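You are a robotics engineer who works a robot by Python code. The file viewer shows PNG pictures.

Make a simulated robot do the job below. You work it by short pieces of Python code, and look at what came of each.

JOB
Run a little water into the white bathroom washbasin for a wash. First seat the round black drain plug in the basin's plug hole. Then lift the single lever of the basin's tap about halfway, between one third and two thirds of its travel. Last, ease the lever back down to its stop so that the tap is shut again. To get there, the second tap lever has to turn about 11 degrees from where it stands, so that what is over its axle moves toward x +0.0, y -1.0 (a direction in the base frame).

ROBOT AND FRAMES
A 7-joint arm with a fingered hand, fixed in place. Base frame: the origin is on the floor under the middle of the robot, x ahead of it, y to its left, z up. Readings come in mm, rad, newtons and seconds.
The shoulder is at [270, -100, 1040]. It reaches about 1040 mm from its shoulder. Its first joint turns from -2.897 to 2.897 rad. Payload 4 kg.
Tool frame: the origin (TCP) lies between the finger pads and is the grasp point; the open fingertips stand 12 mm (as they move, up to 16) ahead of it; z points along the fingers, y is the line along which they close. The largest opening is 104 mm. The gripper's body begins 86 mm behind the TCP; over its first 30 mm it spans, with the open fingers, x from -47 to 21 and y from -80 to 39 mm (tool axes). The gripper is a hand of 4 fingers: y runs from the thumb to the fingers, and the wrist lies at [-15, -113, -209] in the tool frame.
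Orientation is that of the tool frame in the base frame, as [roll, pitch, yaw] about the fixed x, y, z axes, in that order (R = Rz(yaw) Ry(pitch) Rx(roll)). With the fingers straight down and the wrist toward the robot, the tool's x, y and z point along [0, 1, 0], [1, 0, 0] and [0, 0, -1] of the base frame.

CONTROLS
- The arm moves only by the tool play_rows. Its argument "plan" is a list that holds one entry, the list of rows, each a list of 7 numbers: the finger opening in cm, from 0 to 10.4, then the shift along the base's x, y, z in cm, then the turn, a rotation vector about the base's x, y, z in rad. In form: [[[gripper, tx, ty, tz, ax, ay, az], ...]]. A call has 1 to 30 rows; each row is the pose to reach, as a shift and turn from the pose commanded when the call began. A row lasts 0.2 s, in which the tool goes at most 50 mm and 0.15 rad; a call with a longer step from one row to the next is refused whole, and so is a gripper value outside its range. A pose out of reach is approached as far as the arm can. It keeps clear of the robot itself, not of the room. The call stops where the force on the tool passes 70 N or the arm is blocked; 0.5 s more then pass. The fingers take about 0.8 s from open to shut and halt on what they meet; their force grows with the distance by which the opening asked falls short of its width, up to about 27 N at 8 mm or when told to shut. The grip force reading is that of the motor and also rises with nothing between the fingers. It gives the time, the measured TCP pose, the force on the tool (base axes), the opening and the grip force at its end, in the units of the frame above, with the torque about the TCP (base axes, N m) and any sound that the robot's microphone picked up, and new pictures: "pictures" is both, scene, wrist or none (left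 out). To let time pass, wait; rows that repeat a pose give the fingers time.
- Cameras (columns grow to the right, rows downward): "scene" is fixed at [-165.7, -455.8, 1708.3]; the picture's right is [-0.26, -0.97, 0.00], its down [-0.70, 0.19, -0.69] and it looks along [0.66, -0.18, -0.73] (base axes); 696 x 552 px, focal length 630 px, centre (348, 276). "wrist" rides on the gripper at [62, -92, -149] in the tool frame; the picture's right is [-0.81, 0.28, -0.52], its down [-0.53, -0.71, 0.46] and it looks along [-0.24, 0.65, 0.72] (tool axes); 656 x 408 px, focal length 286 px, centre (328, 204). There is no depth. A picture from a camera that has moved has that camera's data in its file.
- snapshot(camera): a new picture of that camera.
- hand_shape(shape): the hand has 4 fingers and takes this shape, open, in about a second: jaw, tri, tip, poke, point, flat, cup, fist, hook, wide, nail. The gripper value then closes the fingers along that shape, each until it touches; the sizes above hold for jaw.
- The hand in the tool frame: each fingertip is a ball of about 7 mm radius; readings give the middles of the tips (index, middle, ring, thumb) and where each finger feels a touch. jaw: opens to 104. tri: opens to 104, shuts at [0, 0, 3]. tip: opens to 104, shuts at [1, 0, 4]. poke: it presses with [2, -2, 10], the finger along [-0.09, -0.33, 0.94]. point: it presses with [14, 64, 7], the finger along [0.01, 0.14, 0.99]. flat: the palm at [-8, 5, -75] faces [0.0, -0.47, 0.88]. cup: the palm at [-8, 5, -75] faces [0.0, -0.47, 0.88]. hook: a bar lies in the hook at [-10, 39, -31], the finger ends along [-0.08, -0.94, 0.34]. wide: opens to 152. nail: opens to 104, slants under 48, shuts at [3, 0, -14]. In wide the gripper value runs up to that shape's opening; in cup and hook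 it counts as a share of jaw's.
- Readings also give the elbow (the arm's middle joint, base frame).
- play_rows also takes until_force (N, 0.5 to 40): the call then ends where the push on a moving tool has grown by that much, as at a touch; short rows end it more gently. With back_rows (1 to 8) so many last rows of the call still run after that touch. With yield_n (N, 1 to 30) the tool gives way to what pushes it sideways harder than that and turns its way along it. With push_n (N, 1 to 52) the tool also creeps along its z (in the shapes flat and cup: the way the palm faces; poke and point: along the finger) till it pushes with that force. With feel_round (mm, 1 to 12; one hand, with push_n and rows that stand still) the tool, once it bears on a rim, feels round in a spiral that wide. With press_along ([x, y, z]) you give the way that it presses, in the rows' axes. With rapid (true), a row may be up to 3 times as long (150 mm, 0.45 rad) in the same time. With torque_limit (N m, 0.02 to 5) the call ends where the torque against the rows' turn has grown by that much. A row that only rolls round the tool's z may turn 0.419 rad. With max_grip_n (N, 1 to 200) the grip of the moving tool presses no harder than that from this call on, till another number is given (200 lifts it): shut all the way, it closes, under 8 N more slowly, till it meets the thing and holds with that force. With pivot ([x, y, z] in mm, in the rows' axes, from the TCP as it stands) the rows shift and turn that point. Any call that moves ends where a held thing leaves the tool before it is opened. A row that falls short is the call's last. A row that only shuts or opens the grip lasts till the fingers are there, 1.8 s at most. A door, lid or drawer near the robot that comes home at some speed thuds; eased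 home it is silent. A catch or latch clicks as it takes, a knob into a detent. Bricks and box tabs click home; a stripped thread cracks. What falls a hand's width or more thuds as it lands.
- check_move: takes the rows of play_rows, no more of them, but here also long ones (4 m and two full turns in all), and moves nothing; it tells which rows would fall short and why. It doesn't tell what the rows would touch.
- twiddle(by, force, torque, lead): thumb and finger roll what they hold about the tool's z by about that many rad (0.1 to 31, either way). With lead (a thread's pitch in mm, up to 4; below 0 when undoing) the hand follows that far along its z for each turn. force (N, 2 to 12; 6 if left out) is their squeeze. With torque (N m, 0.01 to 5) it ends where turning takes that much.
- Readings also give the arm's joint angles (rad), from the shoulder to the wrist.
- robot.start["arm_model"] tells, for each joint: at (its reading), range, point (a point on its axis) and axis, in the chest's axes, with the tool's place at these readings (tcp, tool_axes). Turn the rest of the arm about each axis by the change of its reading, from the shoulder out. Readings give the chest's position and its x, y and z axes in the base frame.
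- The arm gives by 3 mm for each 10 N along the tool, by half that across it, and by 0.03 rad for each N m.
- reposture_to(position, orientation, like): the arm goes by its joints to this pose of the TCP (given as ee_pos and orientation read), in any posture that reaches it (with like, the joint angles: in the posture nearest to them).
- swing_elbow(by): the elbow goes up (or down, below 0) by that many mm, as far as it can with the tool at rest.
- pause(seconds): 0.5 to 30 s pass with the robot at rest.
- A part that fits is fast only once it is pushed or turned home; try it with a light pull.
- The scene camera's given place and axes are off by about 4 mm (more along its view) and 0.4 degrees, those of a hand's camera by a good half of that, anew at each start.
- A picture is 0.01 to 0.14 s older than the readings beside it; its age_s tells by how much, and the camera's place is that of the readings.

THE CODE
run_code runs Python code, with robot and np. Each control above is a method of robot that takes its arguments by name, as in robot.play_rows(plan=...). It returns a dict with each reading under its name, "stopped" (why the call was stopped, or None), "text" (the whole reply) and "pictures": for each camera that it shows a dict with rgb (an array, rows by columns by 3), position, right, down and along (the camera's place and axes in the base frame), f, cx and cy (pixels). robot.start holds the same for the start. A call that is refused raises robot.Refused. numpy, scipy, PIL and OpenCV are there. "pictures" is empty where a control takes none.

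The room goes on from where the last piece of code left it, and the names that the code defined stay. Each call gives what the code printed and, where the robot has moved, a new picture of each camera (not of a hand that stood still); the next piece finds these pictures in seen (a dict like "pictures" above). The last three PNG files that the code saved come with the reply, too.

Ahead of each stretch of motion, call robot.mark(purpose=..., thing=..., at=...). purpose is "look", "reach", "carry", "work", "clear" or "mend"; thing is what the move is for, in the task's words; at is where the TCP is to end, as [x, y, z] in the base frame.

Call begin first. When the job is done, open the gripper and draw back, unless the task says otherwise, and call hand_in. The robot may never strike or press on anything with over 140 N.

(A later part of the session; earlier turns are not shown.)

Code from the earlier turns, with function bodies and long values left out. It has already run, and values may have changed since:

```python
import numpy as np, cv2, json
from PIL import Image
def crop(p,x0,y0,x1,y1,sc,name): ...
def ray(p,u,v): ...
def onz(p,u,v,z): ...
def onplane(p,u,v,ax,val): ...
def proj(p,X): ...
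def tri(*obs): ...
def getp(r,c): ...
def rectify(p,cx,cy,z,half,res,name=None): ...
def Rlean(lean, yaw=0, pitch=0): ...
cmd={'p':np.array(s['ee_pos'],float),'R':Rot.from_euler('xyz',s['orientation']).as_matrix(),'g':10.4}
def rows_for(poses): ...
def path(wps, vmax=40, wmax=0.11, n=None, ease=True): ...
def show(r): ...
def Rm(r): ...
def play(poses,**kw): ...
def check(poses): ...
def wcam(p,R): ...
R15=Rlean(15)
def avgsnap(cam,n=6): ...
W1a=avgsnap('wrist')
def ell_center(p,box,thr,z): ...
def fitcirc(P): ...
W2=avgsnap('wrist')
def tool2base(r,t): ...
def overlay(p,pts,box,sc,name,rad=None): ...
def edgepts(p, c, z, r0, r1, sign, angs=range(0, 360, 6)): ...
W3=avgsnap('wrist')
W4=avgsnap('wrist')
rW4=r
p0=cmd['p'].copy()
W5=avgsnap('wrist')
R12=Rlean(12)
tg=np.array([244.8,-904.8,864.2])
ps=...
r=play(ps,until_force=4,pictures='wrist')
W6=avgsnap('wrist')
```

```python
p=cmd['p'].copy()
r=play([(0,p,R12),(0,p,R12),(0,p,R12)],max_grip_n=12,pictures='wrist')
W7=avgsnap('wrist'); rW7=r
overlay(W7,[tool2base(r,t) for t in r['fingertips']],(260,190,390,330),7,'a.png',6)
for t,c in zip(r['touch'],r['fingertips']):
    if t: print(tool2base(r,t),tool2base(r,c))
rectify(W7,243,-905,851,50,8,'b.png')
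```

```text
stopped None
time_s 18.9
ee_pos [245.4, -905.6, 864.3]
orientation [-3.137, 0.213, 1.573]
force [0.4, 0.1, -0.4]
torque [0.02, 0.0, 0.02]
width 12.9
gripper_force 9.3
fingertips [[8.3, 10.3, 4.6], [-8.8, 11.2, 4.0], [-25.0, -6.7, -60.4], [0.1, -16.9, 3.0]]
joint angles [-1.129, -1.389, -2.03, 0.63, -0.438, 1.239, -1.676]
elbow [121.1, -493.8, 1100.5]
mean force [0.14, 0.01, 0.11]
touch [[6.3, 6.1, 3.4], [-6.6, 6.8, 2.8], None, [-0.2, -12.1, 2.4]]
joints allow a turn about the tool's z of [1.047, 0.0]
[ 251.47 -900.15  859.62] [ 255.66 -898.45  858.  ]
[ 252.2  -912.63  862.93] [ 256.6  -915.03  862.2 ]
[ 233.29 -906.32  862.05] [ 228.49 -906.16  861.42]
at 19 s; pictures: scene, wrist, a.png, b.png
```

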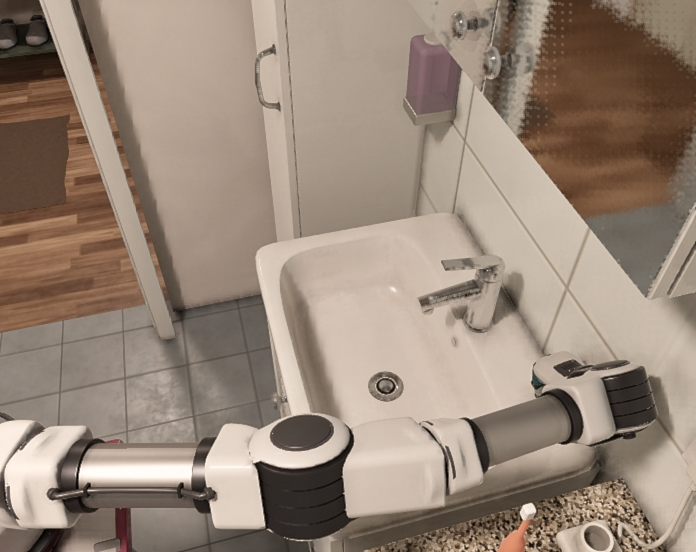

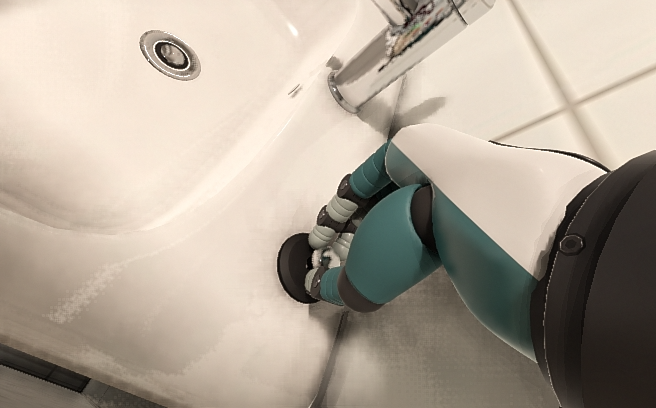

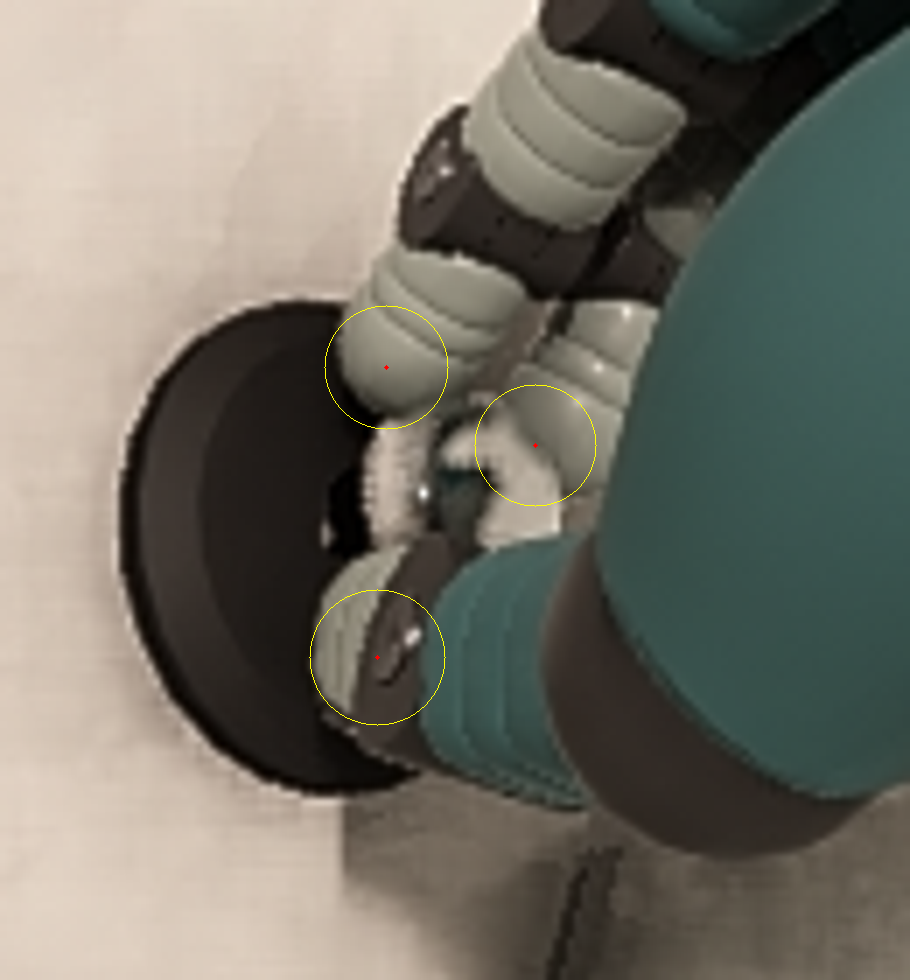

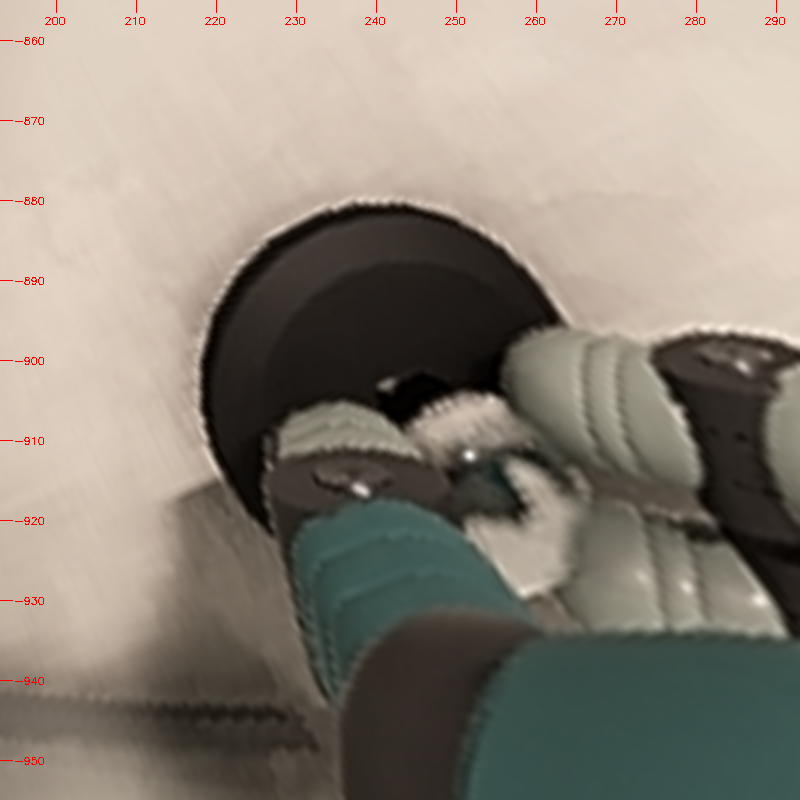

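```python
robot.mark(purpose='carry',thing='black drain plug',at=[453,-711,720])
p0=cmd['p'].copy()
r=play([(0,p0+d,R12) for d in ([0,0.2,3],[0,1,9],[1,4,17],[3,9,24],[6,15,29])],pictures='wrist')
W8=avgsnap('wrist'); rW8=r
crop(W8,260,190,390,330,7,'a.png')
```

```text
stopped None
time_s 20.4
ee_pos [252.4, -888.8, 894.9]
orientation [3.14, 0.209, 1.571]
force [0.2, 0.4, -0.7]
torque [-0.02, 0.0, 0.02]
width 12.8
gripper_force 12.3
fingertips [[8.3, 10.3, 4.6], [-7.8, 11.2, 3.7], [-25.1, -4.2, -64.7], [-0.2, -17.1, 2.2]]
joint angles [-1.07, -1.319, -2.012, 0.775, -0.433, 1.199, -1.616]
elbow [101.9, -479.1, 1130.1]
touch [[7.0, 6.0, 4.5], [-6.5, 7.9, 3.5], None, [-0.7, -11.4, 3.6]]
joints allow a turn about the tool's z of [1.047, -0.175]
at 20 s; pictures: scene, wrist, a.png
```

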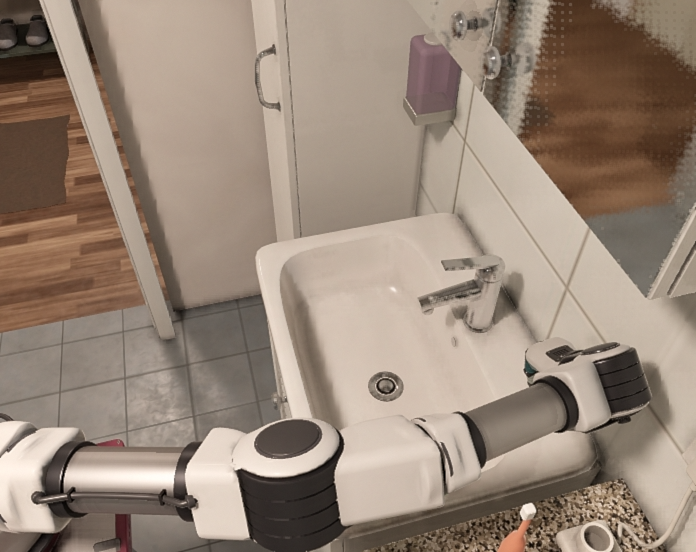

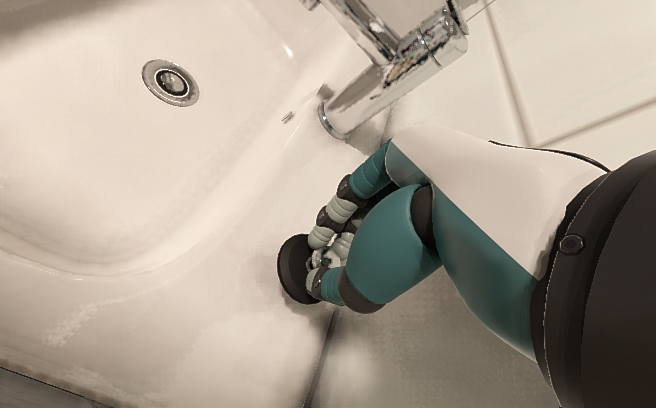

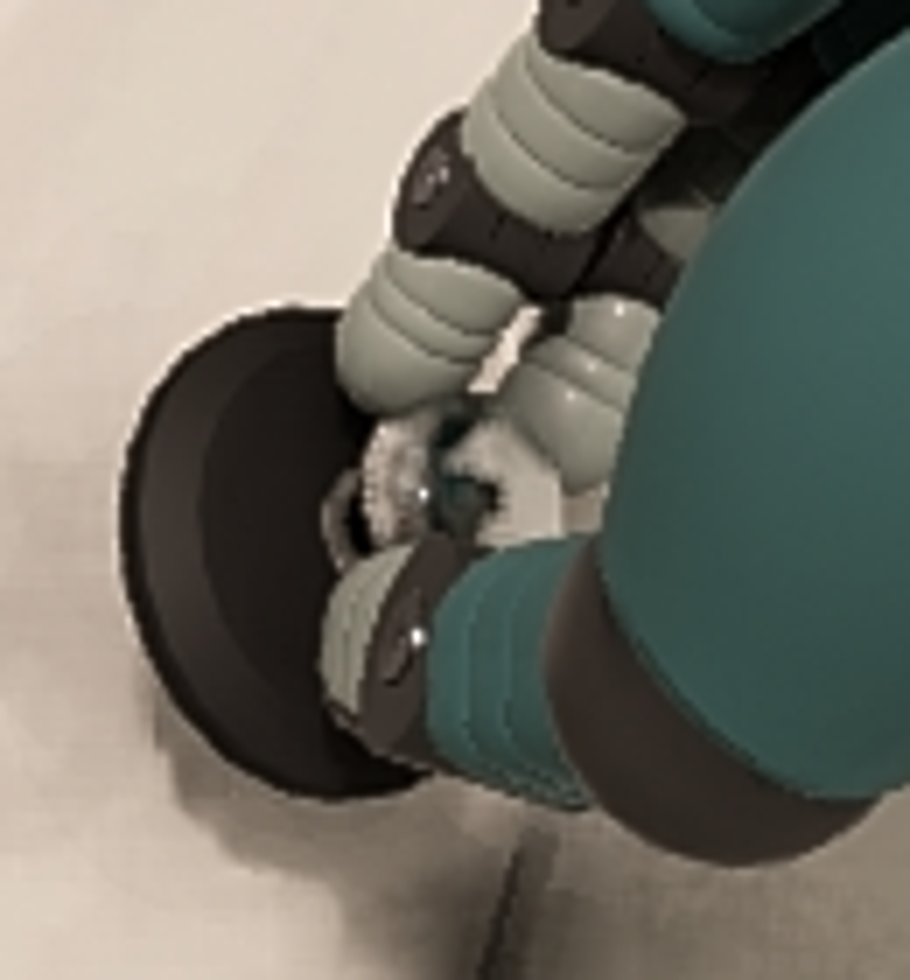

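```python
from scipy.optimize import least_squares
def fit_circle3d(views,x0):
    def res(x):
        out=[]
        for p,uv in views:
            P=np.array([onz(p,u,v,x[2]) for u,v in uv]); out.append(np.linalg.norm(P[:,:2]-x[:2],axis=1)-x[3])
        return np.concatenate(out)
    f=least_squares(res,x0,loss='soft_l1',f_scale=0.3); return f.x,np.std(f.fun)
dv=[(p,edgepts(p,(449,-709),703,30,38,1)) for p in (W1a,W2,W3,W5,W6,W8)]
print(fit_circle3d(dv,[450,-709,703,33]))
for p,uv in dv: print(fitcirc(np.array([onz(p,u,v,703) for u,v in uv])))
ps=path([(0,(295,-790,900),R12),(0,(375,-705,858),R12),(0,(440,-700,790),R12),(0,(454,-710,755),R12)],vmax=32)
print(len(ps)); check(ps)
r=play(ps,pictures='both')
W9=avgsnap('wrist'); rW9=r
crop(W9,220,190,390,350,6,'a.png')
rectify(W9,450,-709,703,60,7,'b.png')
```

```text
(array([ 450.94, -709.35,  702.27,   33.63]), np.float64(0.9051661748332124))
(array([ 450.41, -709.22]), np.float64(33.71200840331203), np.float64(0.24779230176831188))
(array([ 449.28, -709.25]), np.float64(33.6033372552696), np.float64(0.28853949111384863))
(array([ 450.35, -709.85]), np.float64(33.5955259532356), np.float64(0.2252912409531218))
(array([ 449.98, -709.56]), np.float64(33.423083954546364), np.float64(0.40886221558882485))
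(array([ 450.4 , -709.87]), np.float64(33.367683473513), np.float64(0.6467475337976117))
(array([ 451.68, -709.09]), np.float64(33.485867129201495), np.float64(1.537868572829975))
14
every row is in reach
fingertips at the last pose, as now bent (base frame): [[465.0, -702.0, 749.0], [466.0, -719.0, 753.0], [451.0, -721.0, 824.0], [438.0, -711.0, 753.0]]
stopped None
time_s 24.3
ee_pos [455.3, -712.5, 755.8]
orientation [-3.141, 0.209, 1.571]
force [0.3, 0.0, -0.6]
torque [0.0, -0.01, 0.03]
width 13.1
gripper_force 12.3
fingertips [[8.3, 10.3, 4.6], [-9.0, 11.3, 3.5], [-25.1, -4.2, -64.7], [-0.2, -17.1, 2.2]]
joint angles [-1.082, -1.182, -2.211, 1.702, -0.525, 0.354, -1.244]
elbow [112.4, -470.5, 1181.7]
touch [[6.4, 5.9, 4.0], [-6.0, 7.0, 2.8], None, [0.1, -10.8, 3.5]]
joints allow a turn about the tool's z of [6.283, -2.618]
at 24 s; pictures: scene, wrist, a.png, b.png
```

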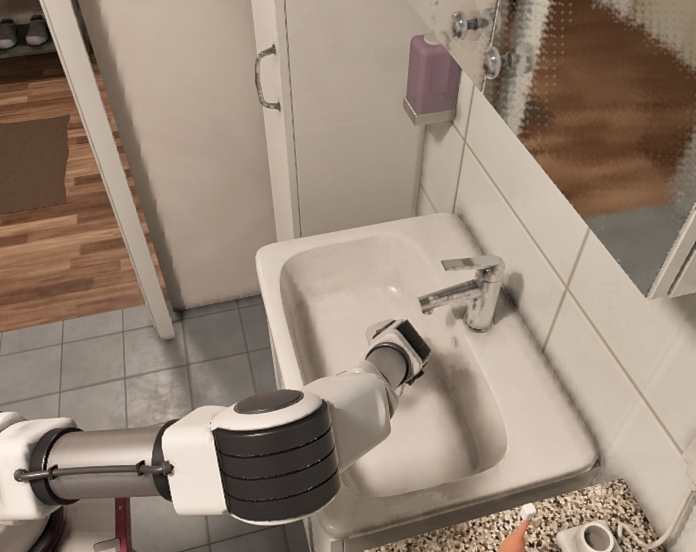

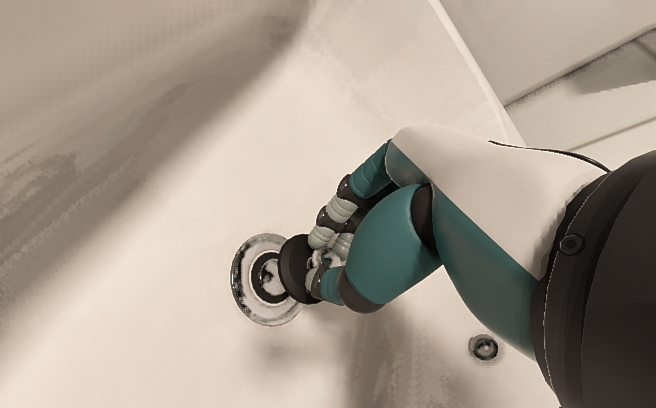

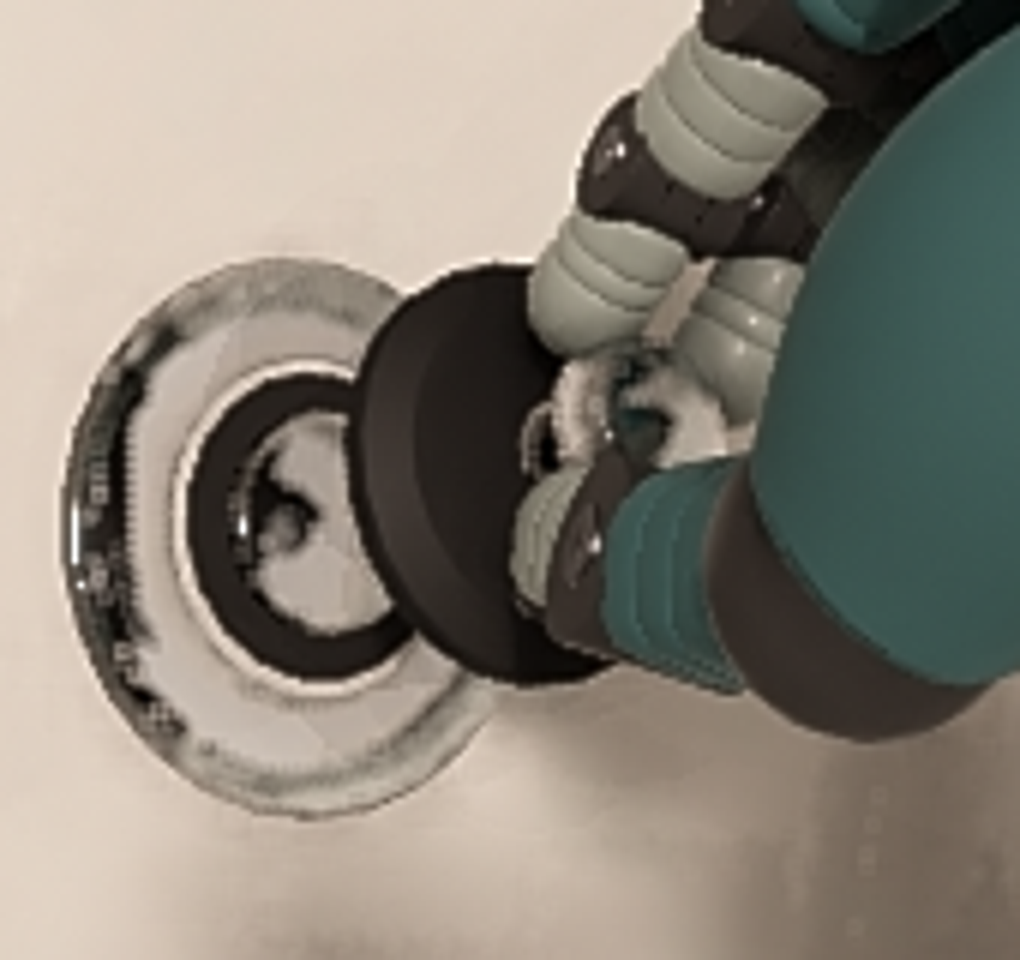

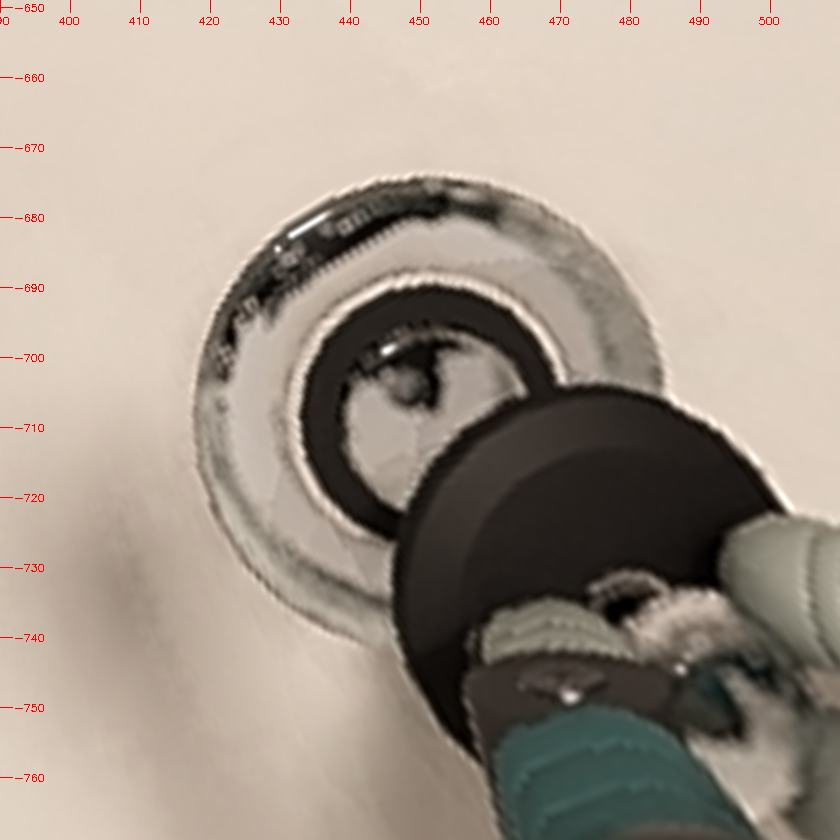

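```python
uvo=edgepts(W9,(451,-708),703,30,38,1,range(15,240,5))
uvi=edgepts(W9,(451,-708),703,16,21,1,range(20,245,5))
for z in (700,702,703,704,706):
    print(z,fitcirc(np.array([onz(W9,u,v,z) for u,v in uvo])),fitcirc(np.array([onz(W9,u,v,z) for u,v in uvi])))
print(fit_circle3d(dv[:4]+[(W9,uvo)],[450,-709,703,33]))
dvi=[(p,edgepts(p,(450,-709),703,16,21,1)) for p in (W1a,W2,W3,W5)]
print(fit_circle3d(dvi+[(W9,uvi)],[450,-709,703,18]))
for nm,p,rr in (('W7',W7,rW7),('W9',W9,rW9)):
    c=np.array(rr['ee_pos'])+[-4.1,2,-13.3]
    uv=edgepts(p,c[:2],c[2],19,28,1,range(25,215,5))
    f=fitcirc(np.array([onz(p,u,v,c[2]) for u,v in uv])); print(nm,f,f[0]-np.array(rr['ee_pos'])[:2])
    uv=edgepts(p,c[:2]+[0,0],c[2]+3,15,20,1,range(60,180,5))
    f=fitcirc(np.array([onz(p,u,v,c[2]+3) for u,v in uv])); print(nm,'inner',f,f[0]-np.array(rr['ee_pos'])[:2])
print(cmd['p'])
```

```text
700 (array([ 453.04, -710.05]), np.float64(34.49268840982159), np.float64(0.4346921830568441)) (array([ 453.07, -709.9 ]), np.float64(19.101431195426944), np.float64(0.10671687064887772))
702 (array([ 452.1 , -709.09]), np.float64(34.12729976140163), np.float64(0.4300873929821062)) (array([ 452.14, -708.94]), np.float64(18.89908552601238), np.float64(0.10558639532419423))
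703 (array([ 451.63, -708.61]), np.float64(33.94460543719388), np.float64(0.4277849979447622)) (array([ 451.67, -708.47]), np.float64(18.797912691312867), np.float64(0.10502115766183585))
704 (array([ 451.16, -708.14]), np.float64(33.76191111299857), np.float64(0.4254826029073533)) (array([ 451.2 , -707.99]), np.float64(18.696739856556377), np.float64(0.10445591999950694))
706 (array([ 450.22, -707.18]), np.float64(33.396522464576364), np.float64(0.4208778128326414)) (array([ 450.26, -707.03]), np.float64(18.494394187101634), np.float64(0.10332544467488824))
(array([ 451.81, -709.07,  701.12,   33.82]), np.float64(0.5144208790059395))
(array([ 451.77, -709.01,  701.18,   18.47]), np.float64(0.4587459966999158))
W7 (array([ 241.03, -903.41]), np.float64(22.99822933996562), np.float64(0.19353889739628002)) [-4.37  2.19]
W7 inner (array([ 242.42, -905.49]), np.float64(19.229047766615583), np.float64(0.40158152762920923)) [-2.98  0.11]
W9 (array([ 450.96, -708.5 ]), np.float64(22.63853005889729), np.float64(0.9653171067116916)) [-4.34  4.  ]
W9 inner (array([ 451.98, -708.97]), np.float64(17.2537879311341), np.float64(0.1938611673264726)) [-3.32  3.53]
[ 454. -710.  755.]
at 24 s; pictures: none, as the robot has not moved
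```

```python
xy=np.array([455.6,-709.2])
ps=[(0,np.r_[xy,z],R12) for z in (748,740,733,728,725,722.5,720,718,716,714,712,710,708)]
r=play(ps,until_force=3,pictures='wrist')
W10=avgsnap('wrist'); rW10=r
crop(W10,240,190,390,340,6.5,'a.png')
rectify(W10,452,-709,703,60,7,'b.png')
```

```text
stopped stopped in row 7: the force on the tool changed by as much as was asked; the commanded pose now lies on the row's line, as far along as the tool got
time_s 26.5
ee_pos [455.2, -709.2, 724.9]
orientation [3.14, 0.209, 1.569]
force [0.6, 0.8, 1.4]
torque [0.0, -0.02, -0.01]
width 13.2
gripper_force 11.8
fingertips [[9.2, 8.6, 4.0], [-9.0, 11.3, 3.5], [-25.1, -4.2, -64.7], [-0.2, -17.1, 2.2]]
joint angles [-1.096, -1.23, -2.239, 1.689, -0.55, 0.321, -1.251]
elbow [112.0, -474.7, 1157.3]
touch [[6.0, 5.9, 3.6], [-6.6, 7.1, 3.1], None, [-1.1, -10.8, 1.7]]
joints allow a turn about the tool's z of [6.283, -2.618]
stopped in row 7 the force on the tool changed by as much as was asked; the commanded pose now lies on the row's line, as far along as the tool got
at 27 s; pictures: scene, wrist, a.png, b.png
```

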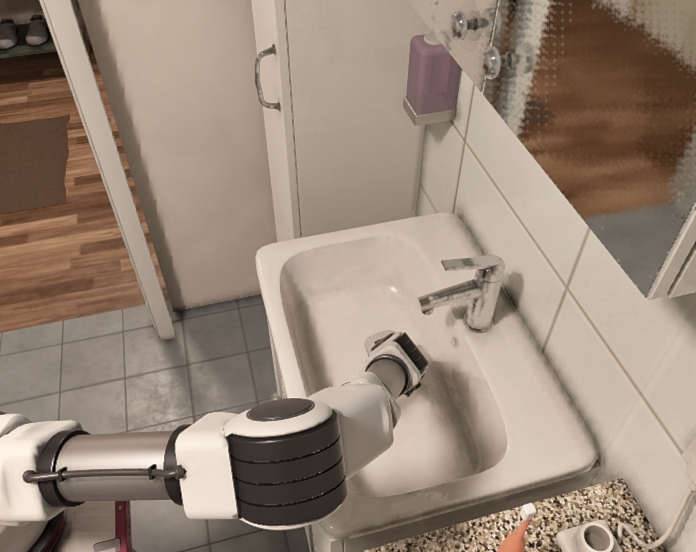

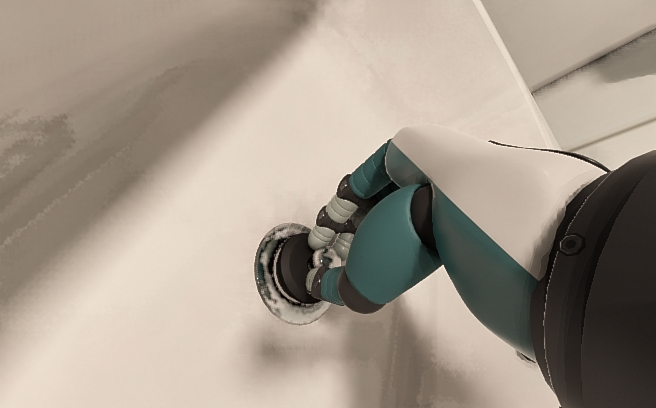

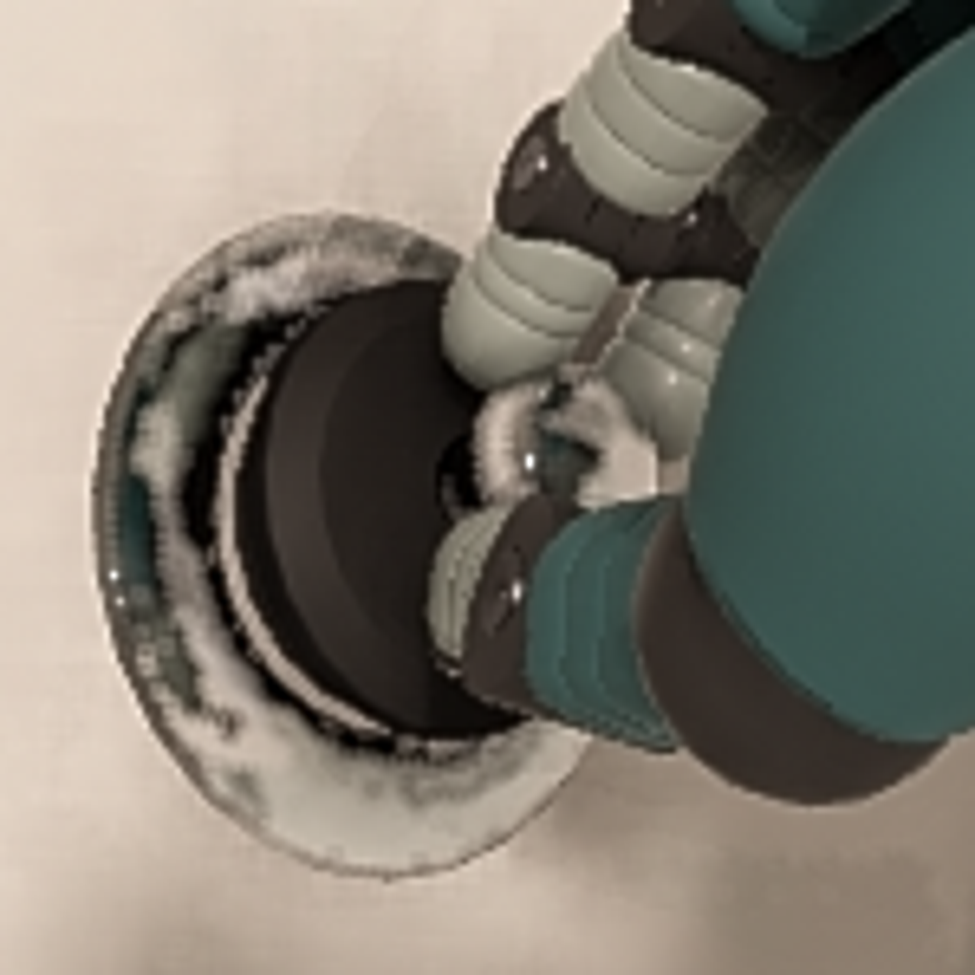

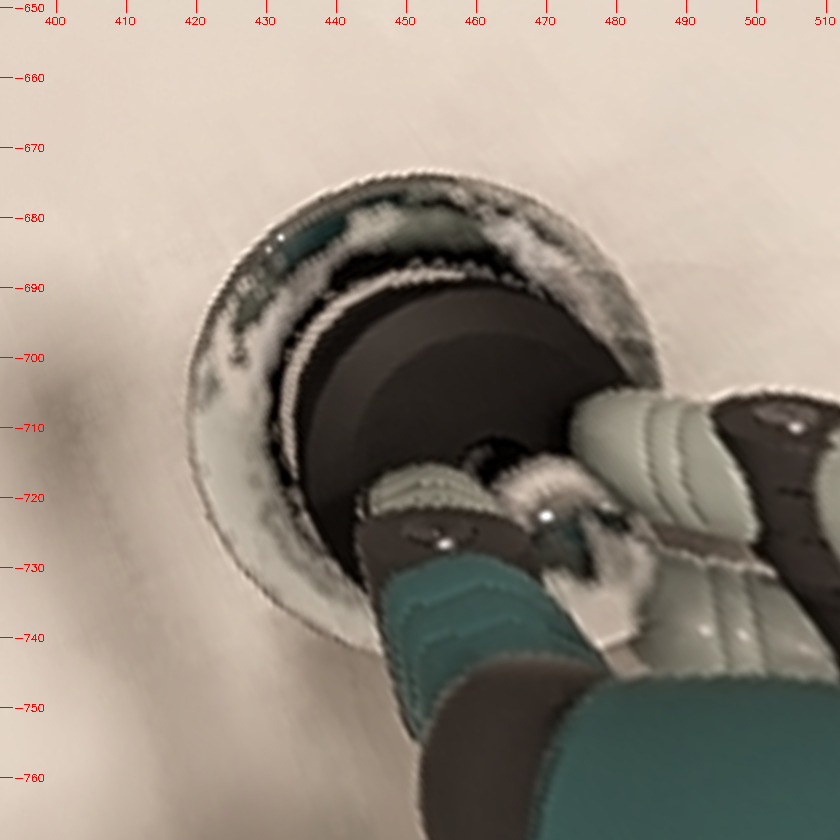

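```python
uvo=edgepts(W10,(453,-707.7),703,31,38,1,range(15,250,5))
for z in (700,701,702,703,704): print(z,fitcirc(np.array([onz(W10,u,v,z) for u,v in uvo])))
c=np.array(rW10['ee_pos'])+[-4.1,2,-13.3]
uv=edgepts(W10,c[:2],c[2],15,20,1,range(60,180,5)); print('inner top',fitcirc(np.array([onz(W10,u,v,c[2]+3) for u,v in uv])))
uv=edgepts(W10,c[:2],c[2],21,25.5,1,list(range(30,75,5))+list(range(185,225,5))); print('rim',fitcirc(np.array([onz(W10,u,v,c[2]) for u,v in uv])))
ims=[rectify(p,450,-872,846,50,5) for p in (W2,W3,W6,W8)]
Image.fromarray(np.vstack([np.hstack(ims[:2]),np.hstack(ims[2:])])).save('a.png')
ims=[rectify(p,250,-930,846,50,5) for p in (W1a,W2,W6,W8)]
Image.fromarray(np.vstack([np.hstack(ims[:2]),np.hstack(ims[2:])])).save('b.png')
```

```text
700 (array([ 454.47, -710.24]), np.float64(35.00155775579231), np.float64(0.46743827641826696))
701 (array([ 453.91, -709.66]), np.float64(34.78293465925708), np.float64(0.4645186119809165))
702 (array([ 453.35, -709.08]), np.float64(34.56431156272476), np.float64(0.4615989475435776))
703 (array([ 452.79, -708.5 ]), np.float64(34.34568846618101), np.float64(0.45867928310624284))
704 (array([ 452.23, -707.91]), np.float64(34.127065369635844), np.float64(0.45575961866891035))
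inner top (array([ 447.52, -701.43]), np.float64(13.679237270715053), np.float64(0.9376192658803372))
rim (array([ 451.13, -705.67]), np.float64(23.35469667714211), np.float64(0.7165514320800472))
at 27 s; pictures: a.png, b.png
```

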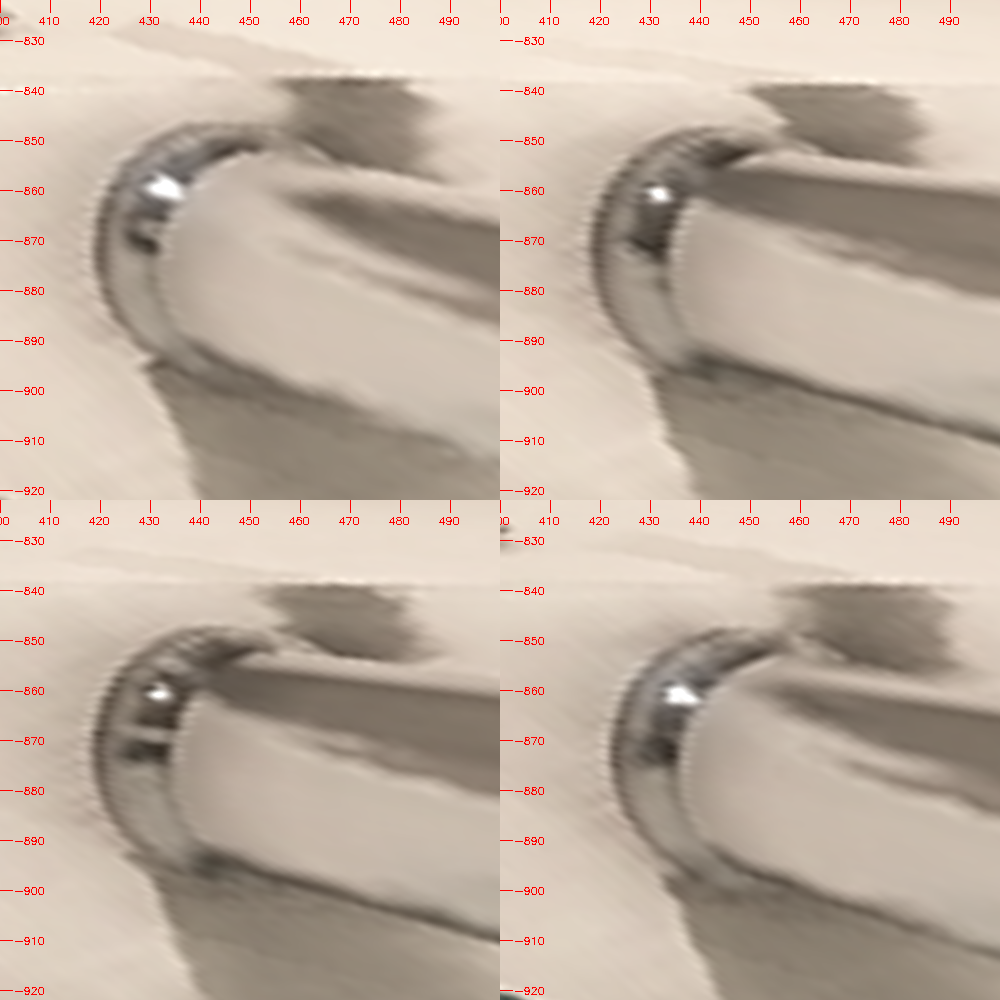

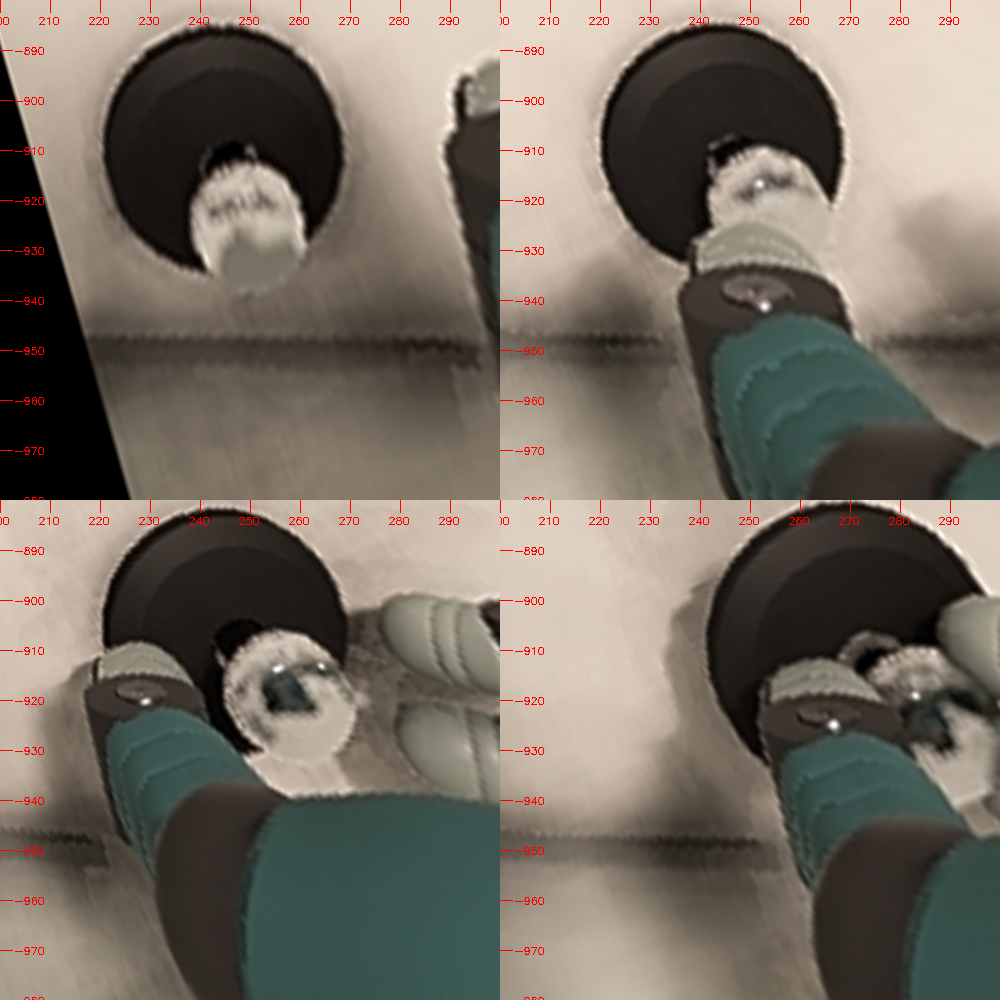

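```python
robot.mark(purpose='work',thing='black drain plug',at=[456,-709.5,721])
p0=cmd['p'].copy()
ps=[(0,p0+[min(k,2)*0.5,-min(k,2)*0.2,-1.0*k],R12) for k in range(1,10)]
r=play(ps,until_force=7,pictures='wrist')
W11=avgsnap('wrist'); rW11=r
crop(W11,240,190,390,340,6.5,'a.png')
rectify(W11,452,-709,705,60,7,'b.png')
```

```text
stopped stopped in row 6: the force on the tool changed by as much as was asked; the commanded pose now lies on the row's line, as far along as the tool got
time_s 28.3
ee_pos [456.6, -710.1, 724.5]
orientation [-3.141, 0.209, 1.571]
force [-0.8, 1.6, 2.2]
torque [0.04, 0.02, -0.03]
width 13.2
gripper_force 12.4
fingertips [[9.2, 8.6, 4.0], [-9.0, 11.3, 3.5], [-25.1, -4.2, -64.7], [-0.2, -17.1, 2.2]]
joint angles [-1.098, -1.232, -2.239, 1.684, -0.552, 0.323, -1.25]
elbow [113.3, -476.1, 1157.2]
touch [[6.0, 5.4, 3.6], [-5.8, 7.0, 3.2], None, [-0.3, -12.1, 2.1]]
joints allow a turn about the tool's z of [6.283, -2.618]
stopped in row 6 the force on the tool changed by as much as was asked; the commanded pose now lies on the row's line, as far along as the tool got
at 28 s; pictures: scene, wrist, a.png, b.png
```

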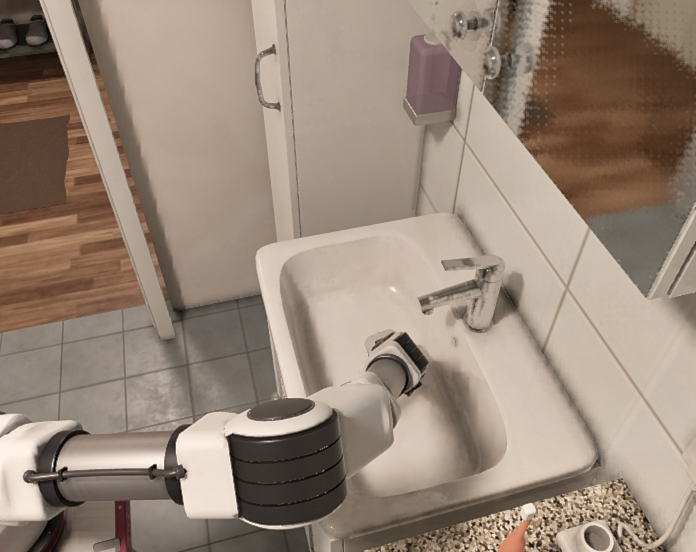

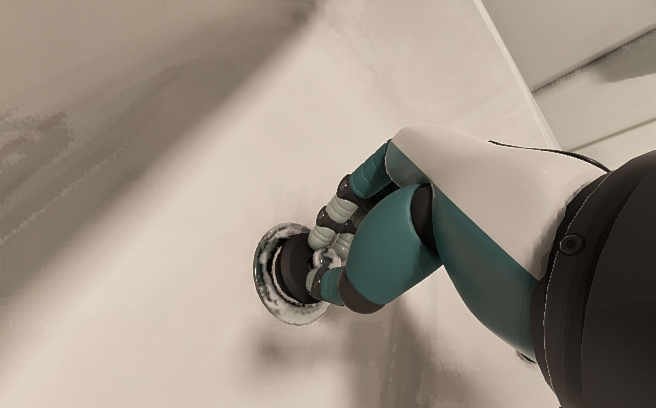

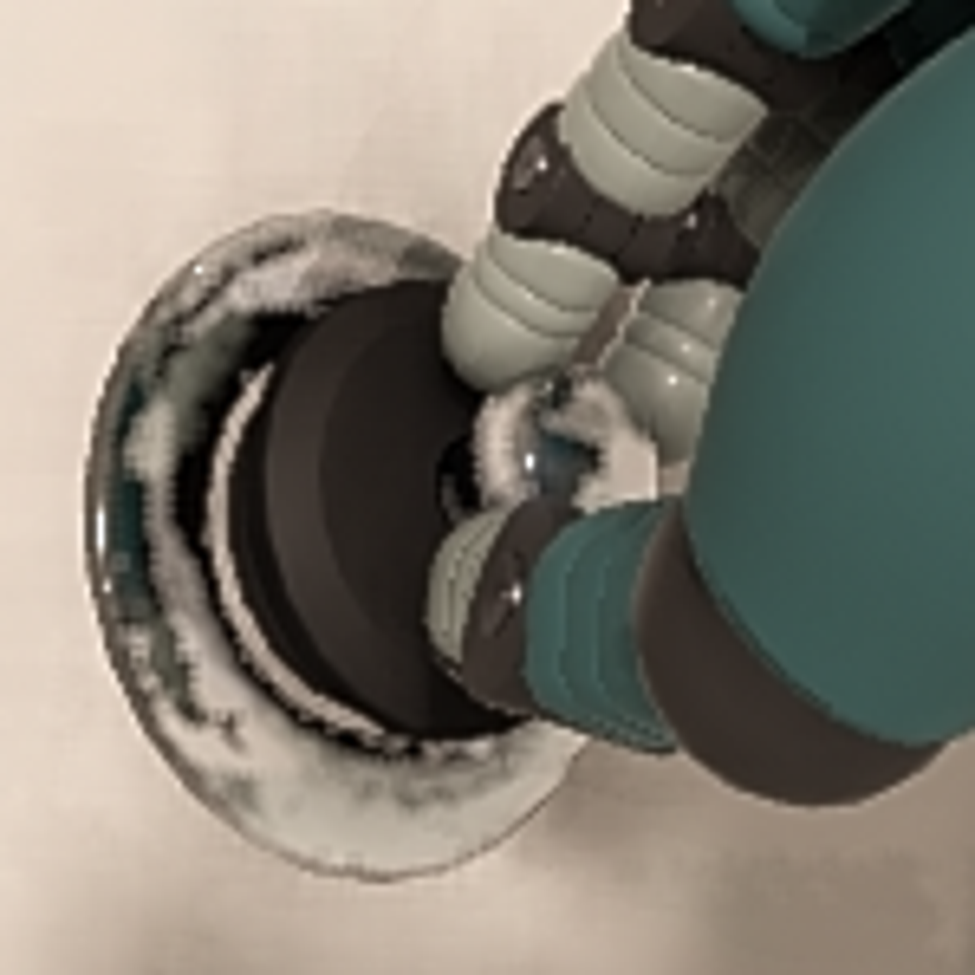

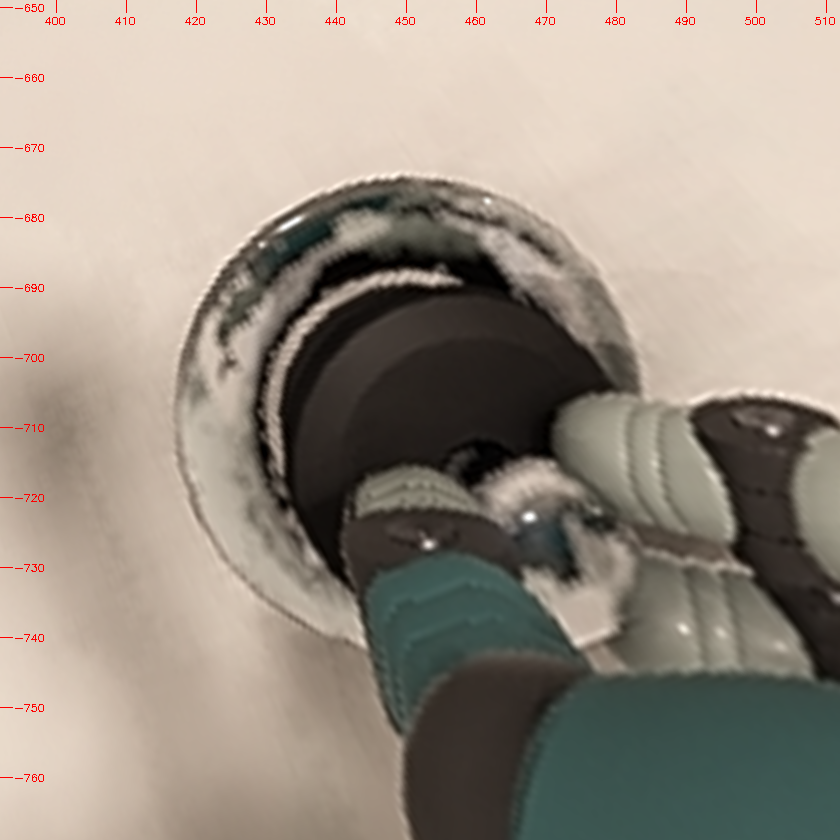

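```python
p0=cmd['p'].copy()
d=np.array([-1.3,1.0,0])
ps=[(0,p0+d*min(k/2,1),R12) for k in range(1,7)]
r=play(ps,push_n=12,press_along=[0,0,-1],pictures='wrist')
print(r['text'])
W12=avgsnap('wrist'); rW12=r
crop(W12,240,190,390,340,6.5,'a.png')
rectify(W12,452,-709,705,60,7,'b.png')
```

```text
stopped None
time_s 29.7
ee_pos [456.8, -709.6, 723.8]
orientation [-3.14, 0.212, 1.569]
force [0.4, 0.2, 11.8]
torque [0.01, 0.0, 0.0]
width 13.7
gripper_force 11.9
fingertips [[9.2, 8.6, 4.0], [-8.9, 10.6, 2.9], [-25.1, -4.2, -64.7], [-1.3, -17.4, 1.7]]
joint angles [-1.1, -1.234, -2.241, 1.686, -0.555, 0.316, -1.25]
elbow [112.0, -475.2, 1155.8]
mean force [-0.7, 0.07, 10.22]
touch [[6.5, 5.1, 2.5], [-7.0, 6.8, 2.7], None, [-0.8, -12.2, 1.8]]
joints allow a turn about the tool's z of [6.283, -2.618]
time_s: 29.7
ee_pos: [456.8, -709.6, 723.8]
orientation: [-3.14, 0.212, 1.569]
force: [0.4, 0.2, 11.8]
mean force: [-0.7, 0.07, 10.22]
torque: [0.01, 0.0, 0.0]
width: 13.7
gripper_force: 11.9
shape: tri
fingertips: [[9.2, 8.6, 4.0], [-8.9, 10.6, 2.9], [-25.1, -4.2, -64.7], [-1.3, -17.4, 1.7]]
touch: [[6.5, 5.1, 2.5], [-7.0, 6.8, 2.7], -, [-0.8, -12.2, 1.8]]
joint angles: [-1.1, -1.234, -2.241, 1.686, -0.555, 0.316, -1.25]
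elbow: [112.0, -475.2, 1155.8]
joints allow a turn about the tool's z of: [6.283, -2.618]
chest position: [271.7, -1.5, 1039.6]
chest axes: [[1.0, 0.0, -0.001], [0.0, 1.0, 0.002], [0.001, -0.002, 1.0]]
at 30 s; pictures: scene, wrist, a.png, b.png
```

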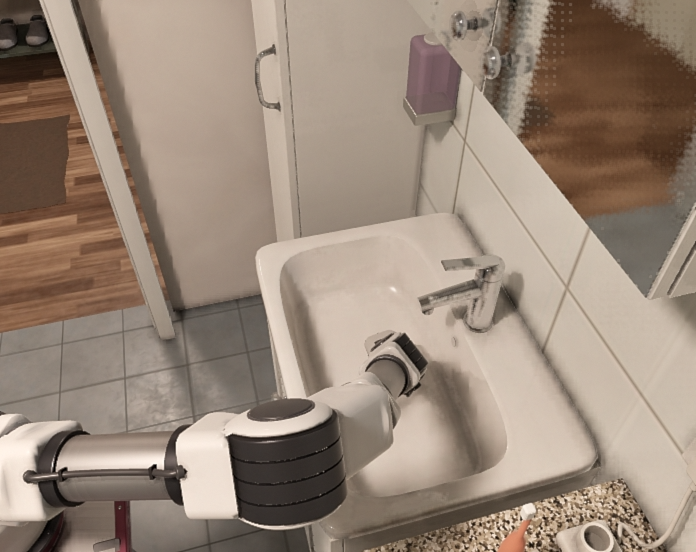

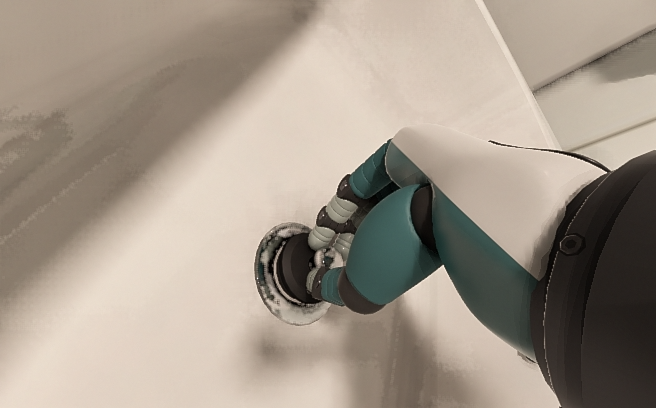

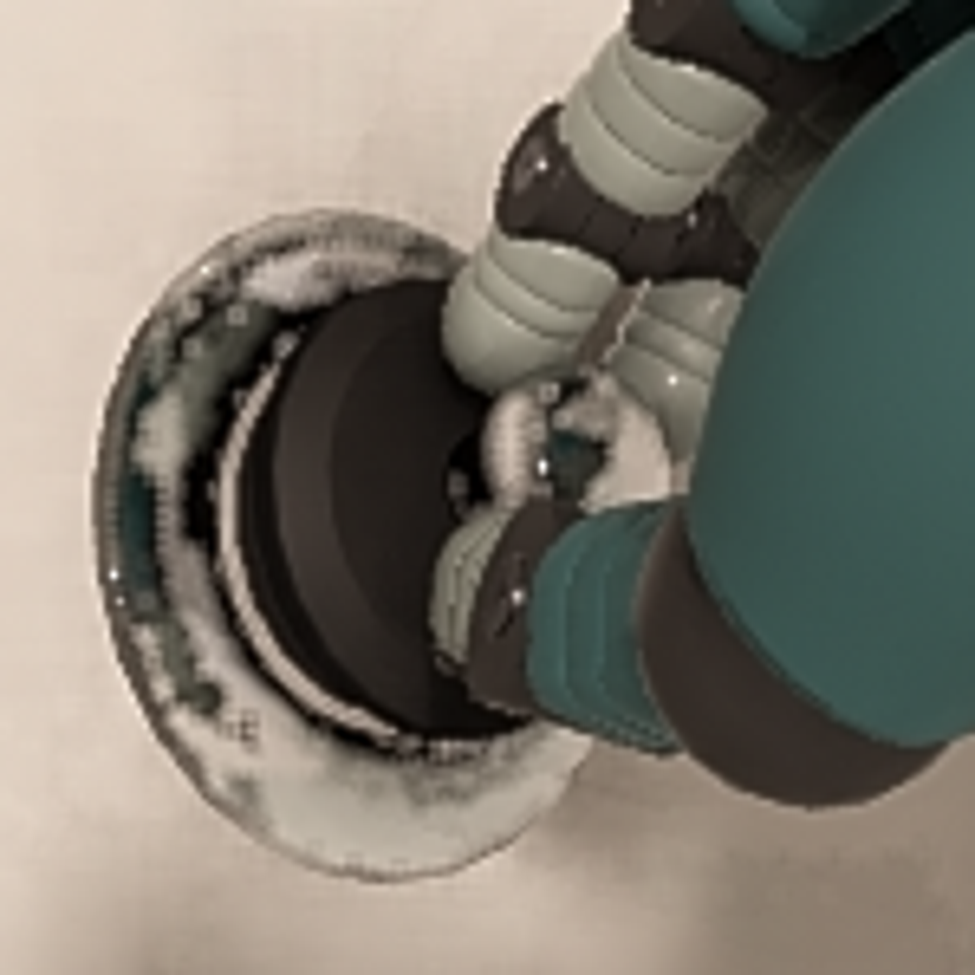

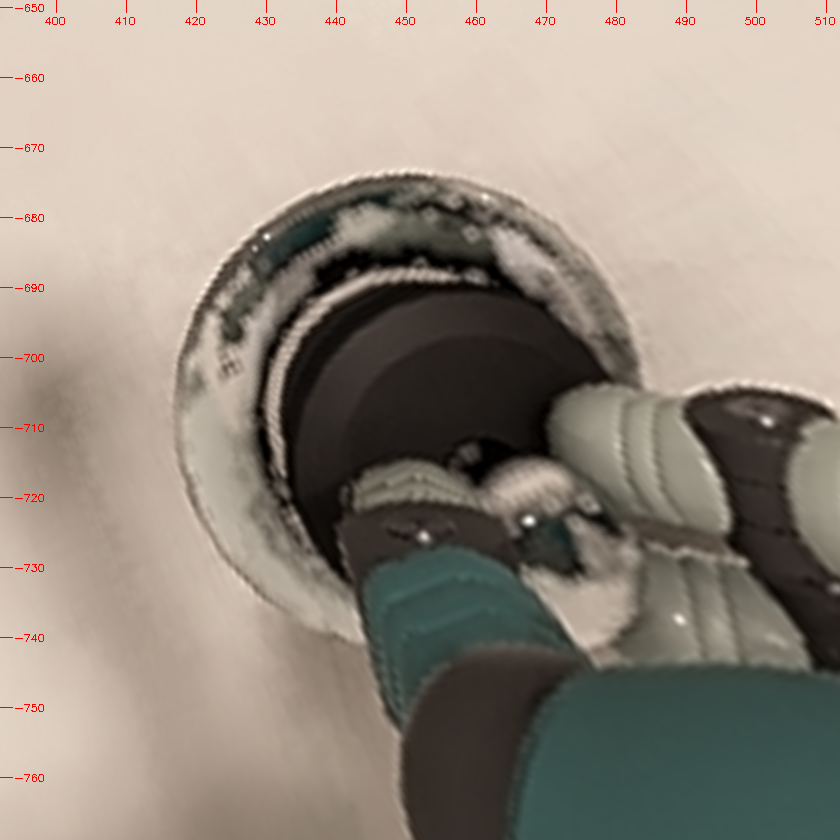

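```python
robot.mark(purpose='clear',thing='black drain plug',at=[447,-700,775])
cmd['p']=np.array(r['ee_pos'])-[0,0,3.0]
p0=cmd['p']+[0,0,2.6]
ps=[(0,p0,R12),(3.8,p0,R12),(3.8,p0+[0,0,5],R12),(3.8,p0+[0,0,16],R12),(4.0,p0+[-1,2,32],R12),(4.2,p0+[-3,5,47],R12),(4.4,p0+[-5,8,56],R12)]
r=play(ps,pictures='both')
W13=avgsnap('wrist'); rW13=r
crop(W13,210,200,360,350,6.5,'a.png')
rectify(W13,452,-709,705,60,7,'b.png')
```

```text
stopped None
time_s 32.3
ee_pos [451.0, -700.8, 776.7]
orientation [-3.141, 0.209, 1.571]
force [0.1, -0.7, 0.2]
torque [-0.01, 0.01, -0.01]
width 42.7
gripper_force 0.1
fingertips [[8.9, 28.8, 4.0], [-9.0, 29.1, 3.9], [-25.7, -6.9, -55.3], [0.7, -30.0, 3.5]]
joint angles [-1.049, -1.14, -2.183, 1.751, -0.532, 0.36, -1.216]
elbow [100.7, -460.1, 1199.1]
joints allow a turn about the tool's z of [6.283, -2.618]
at 32 s; pictures: scene, wrist, a.png, b.png
```

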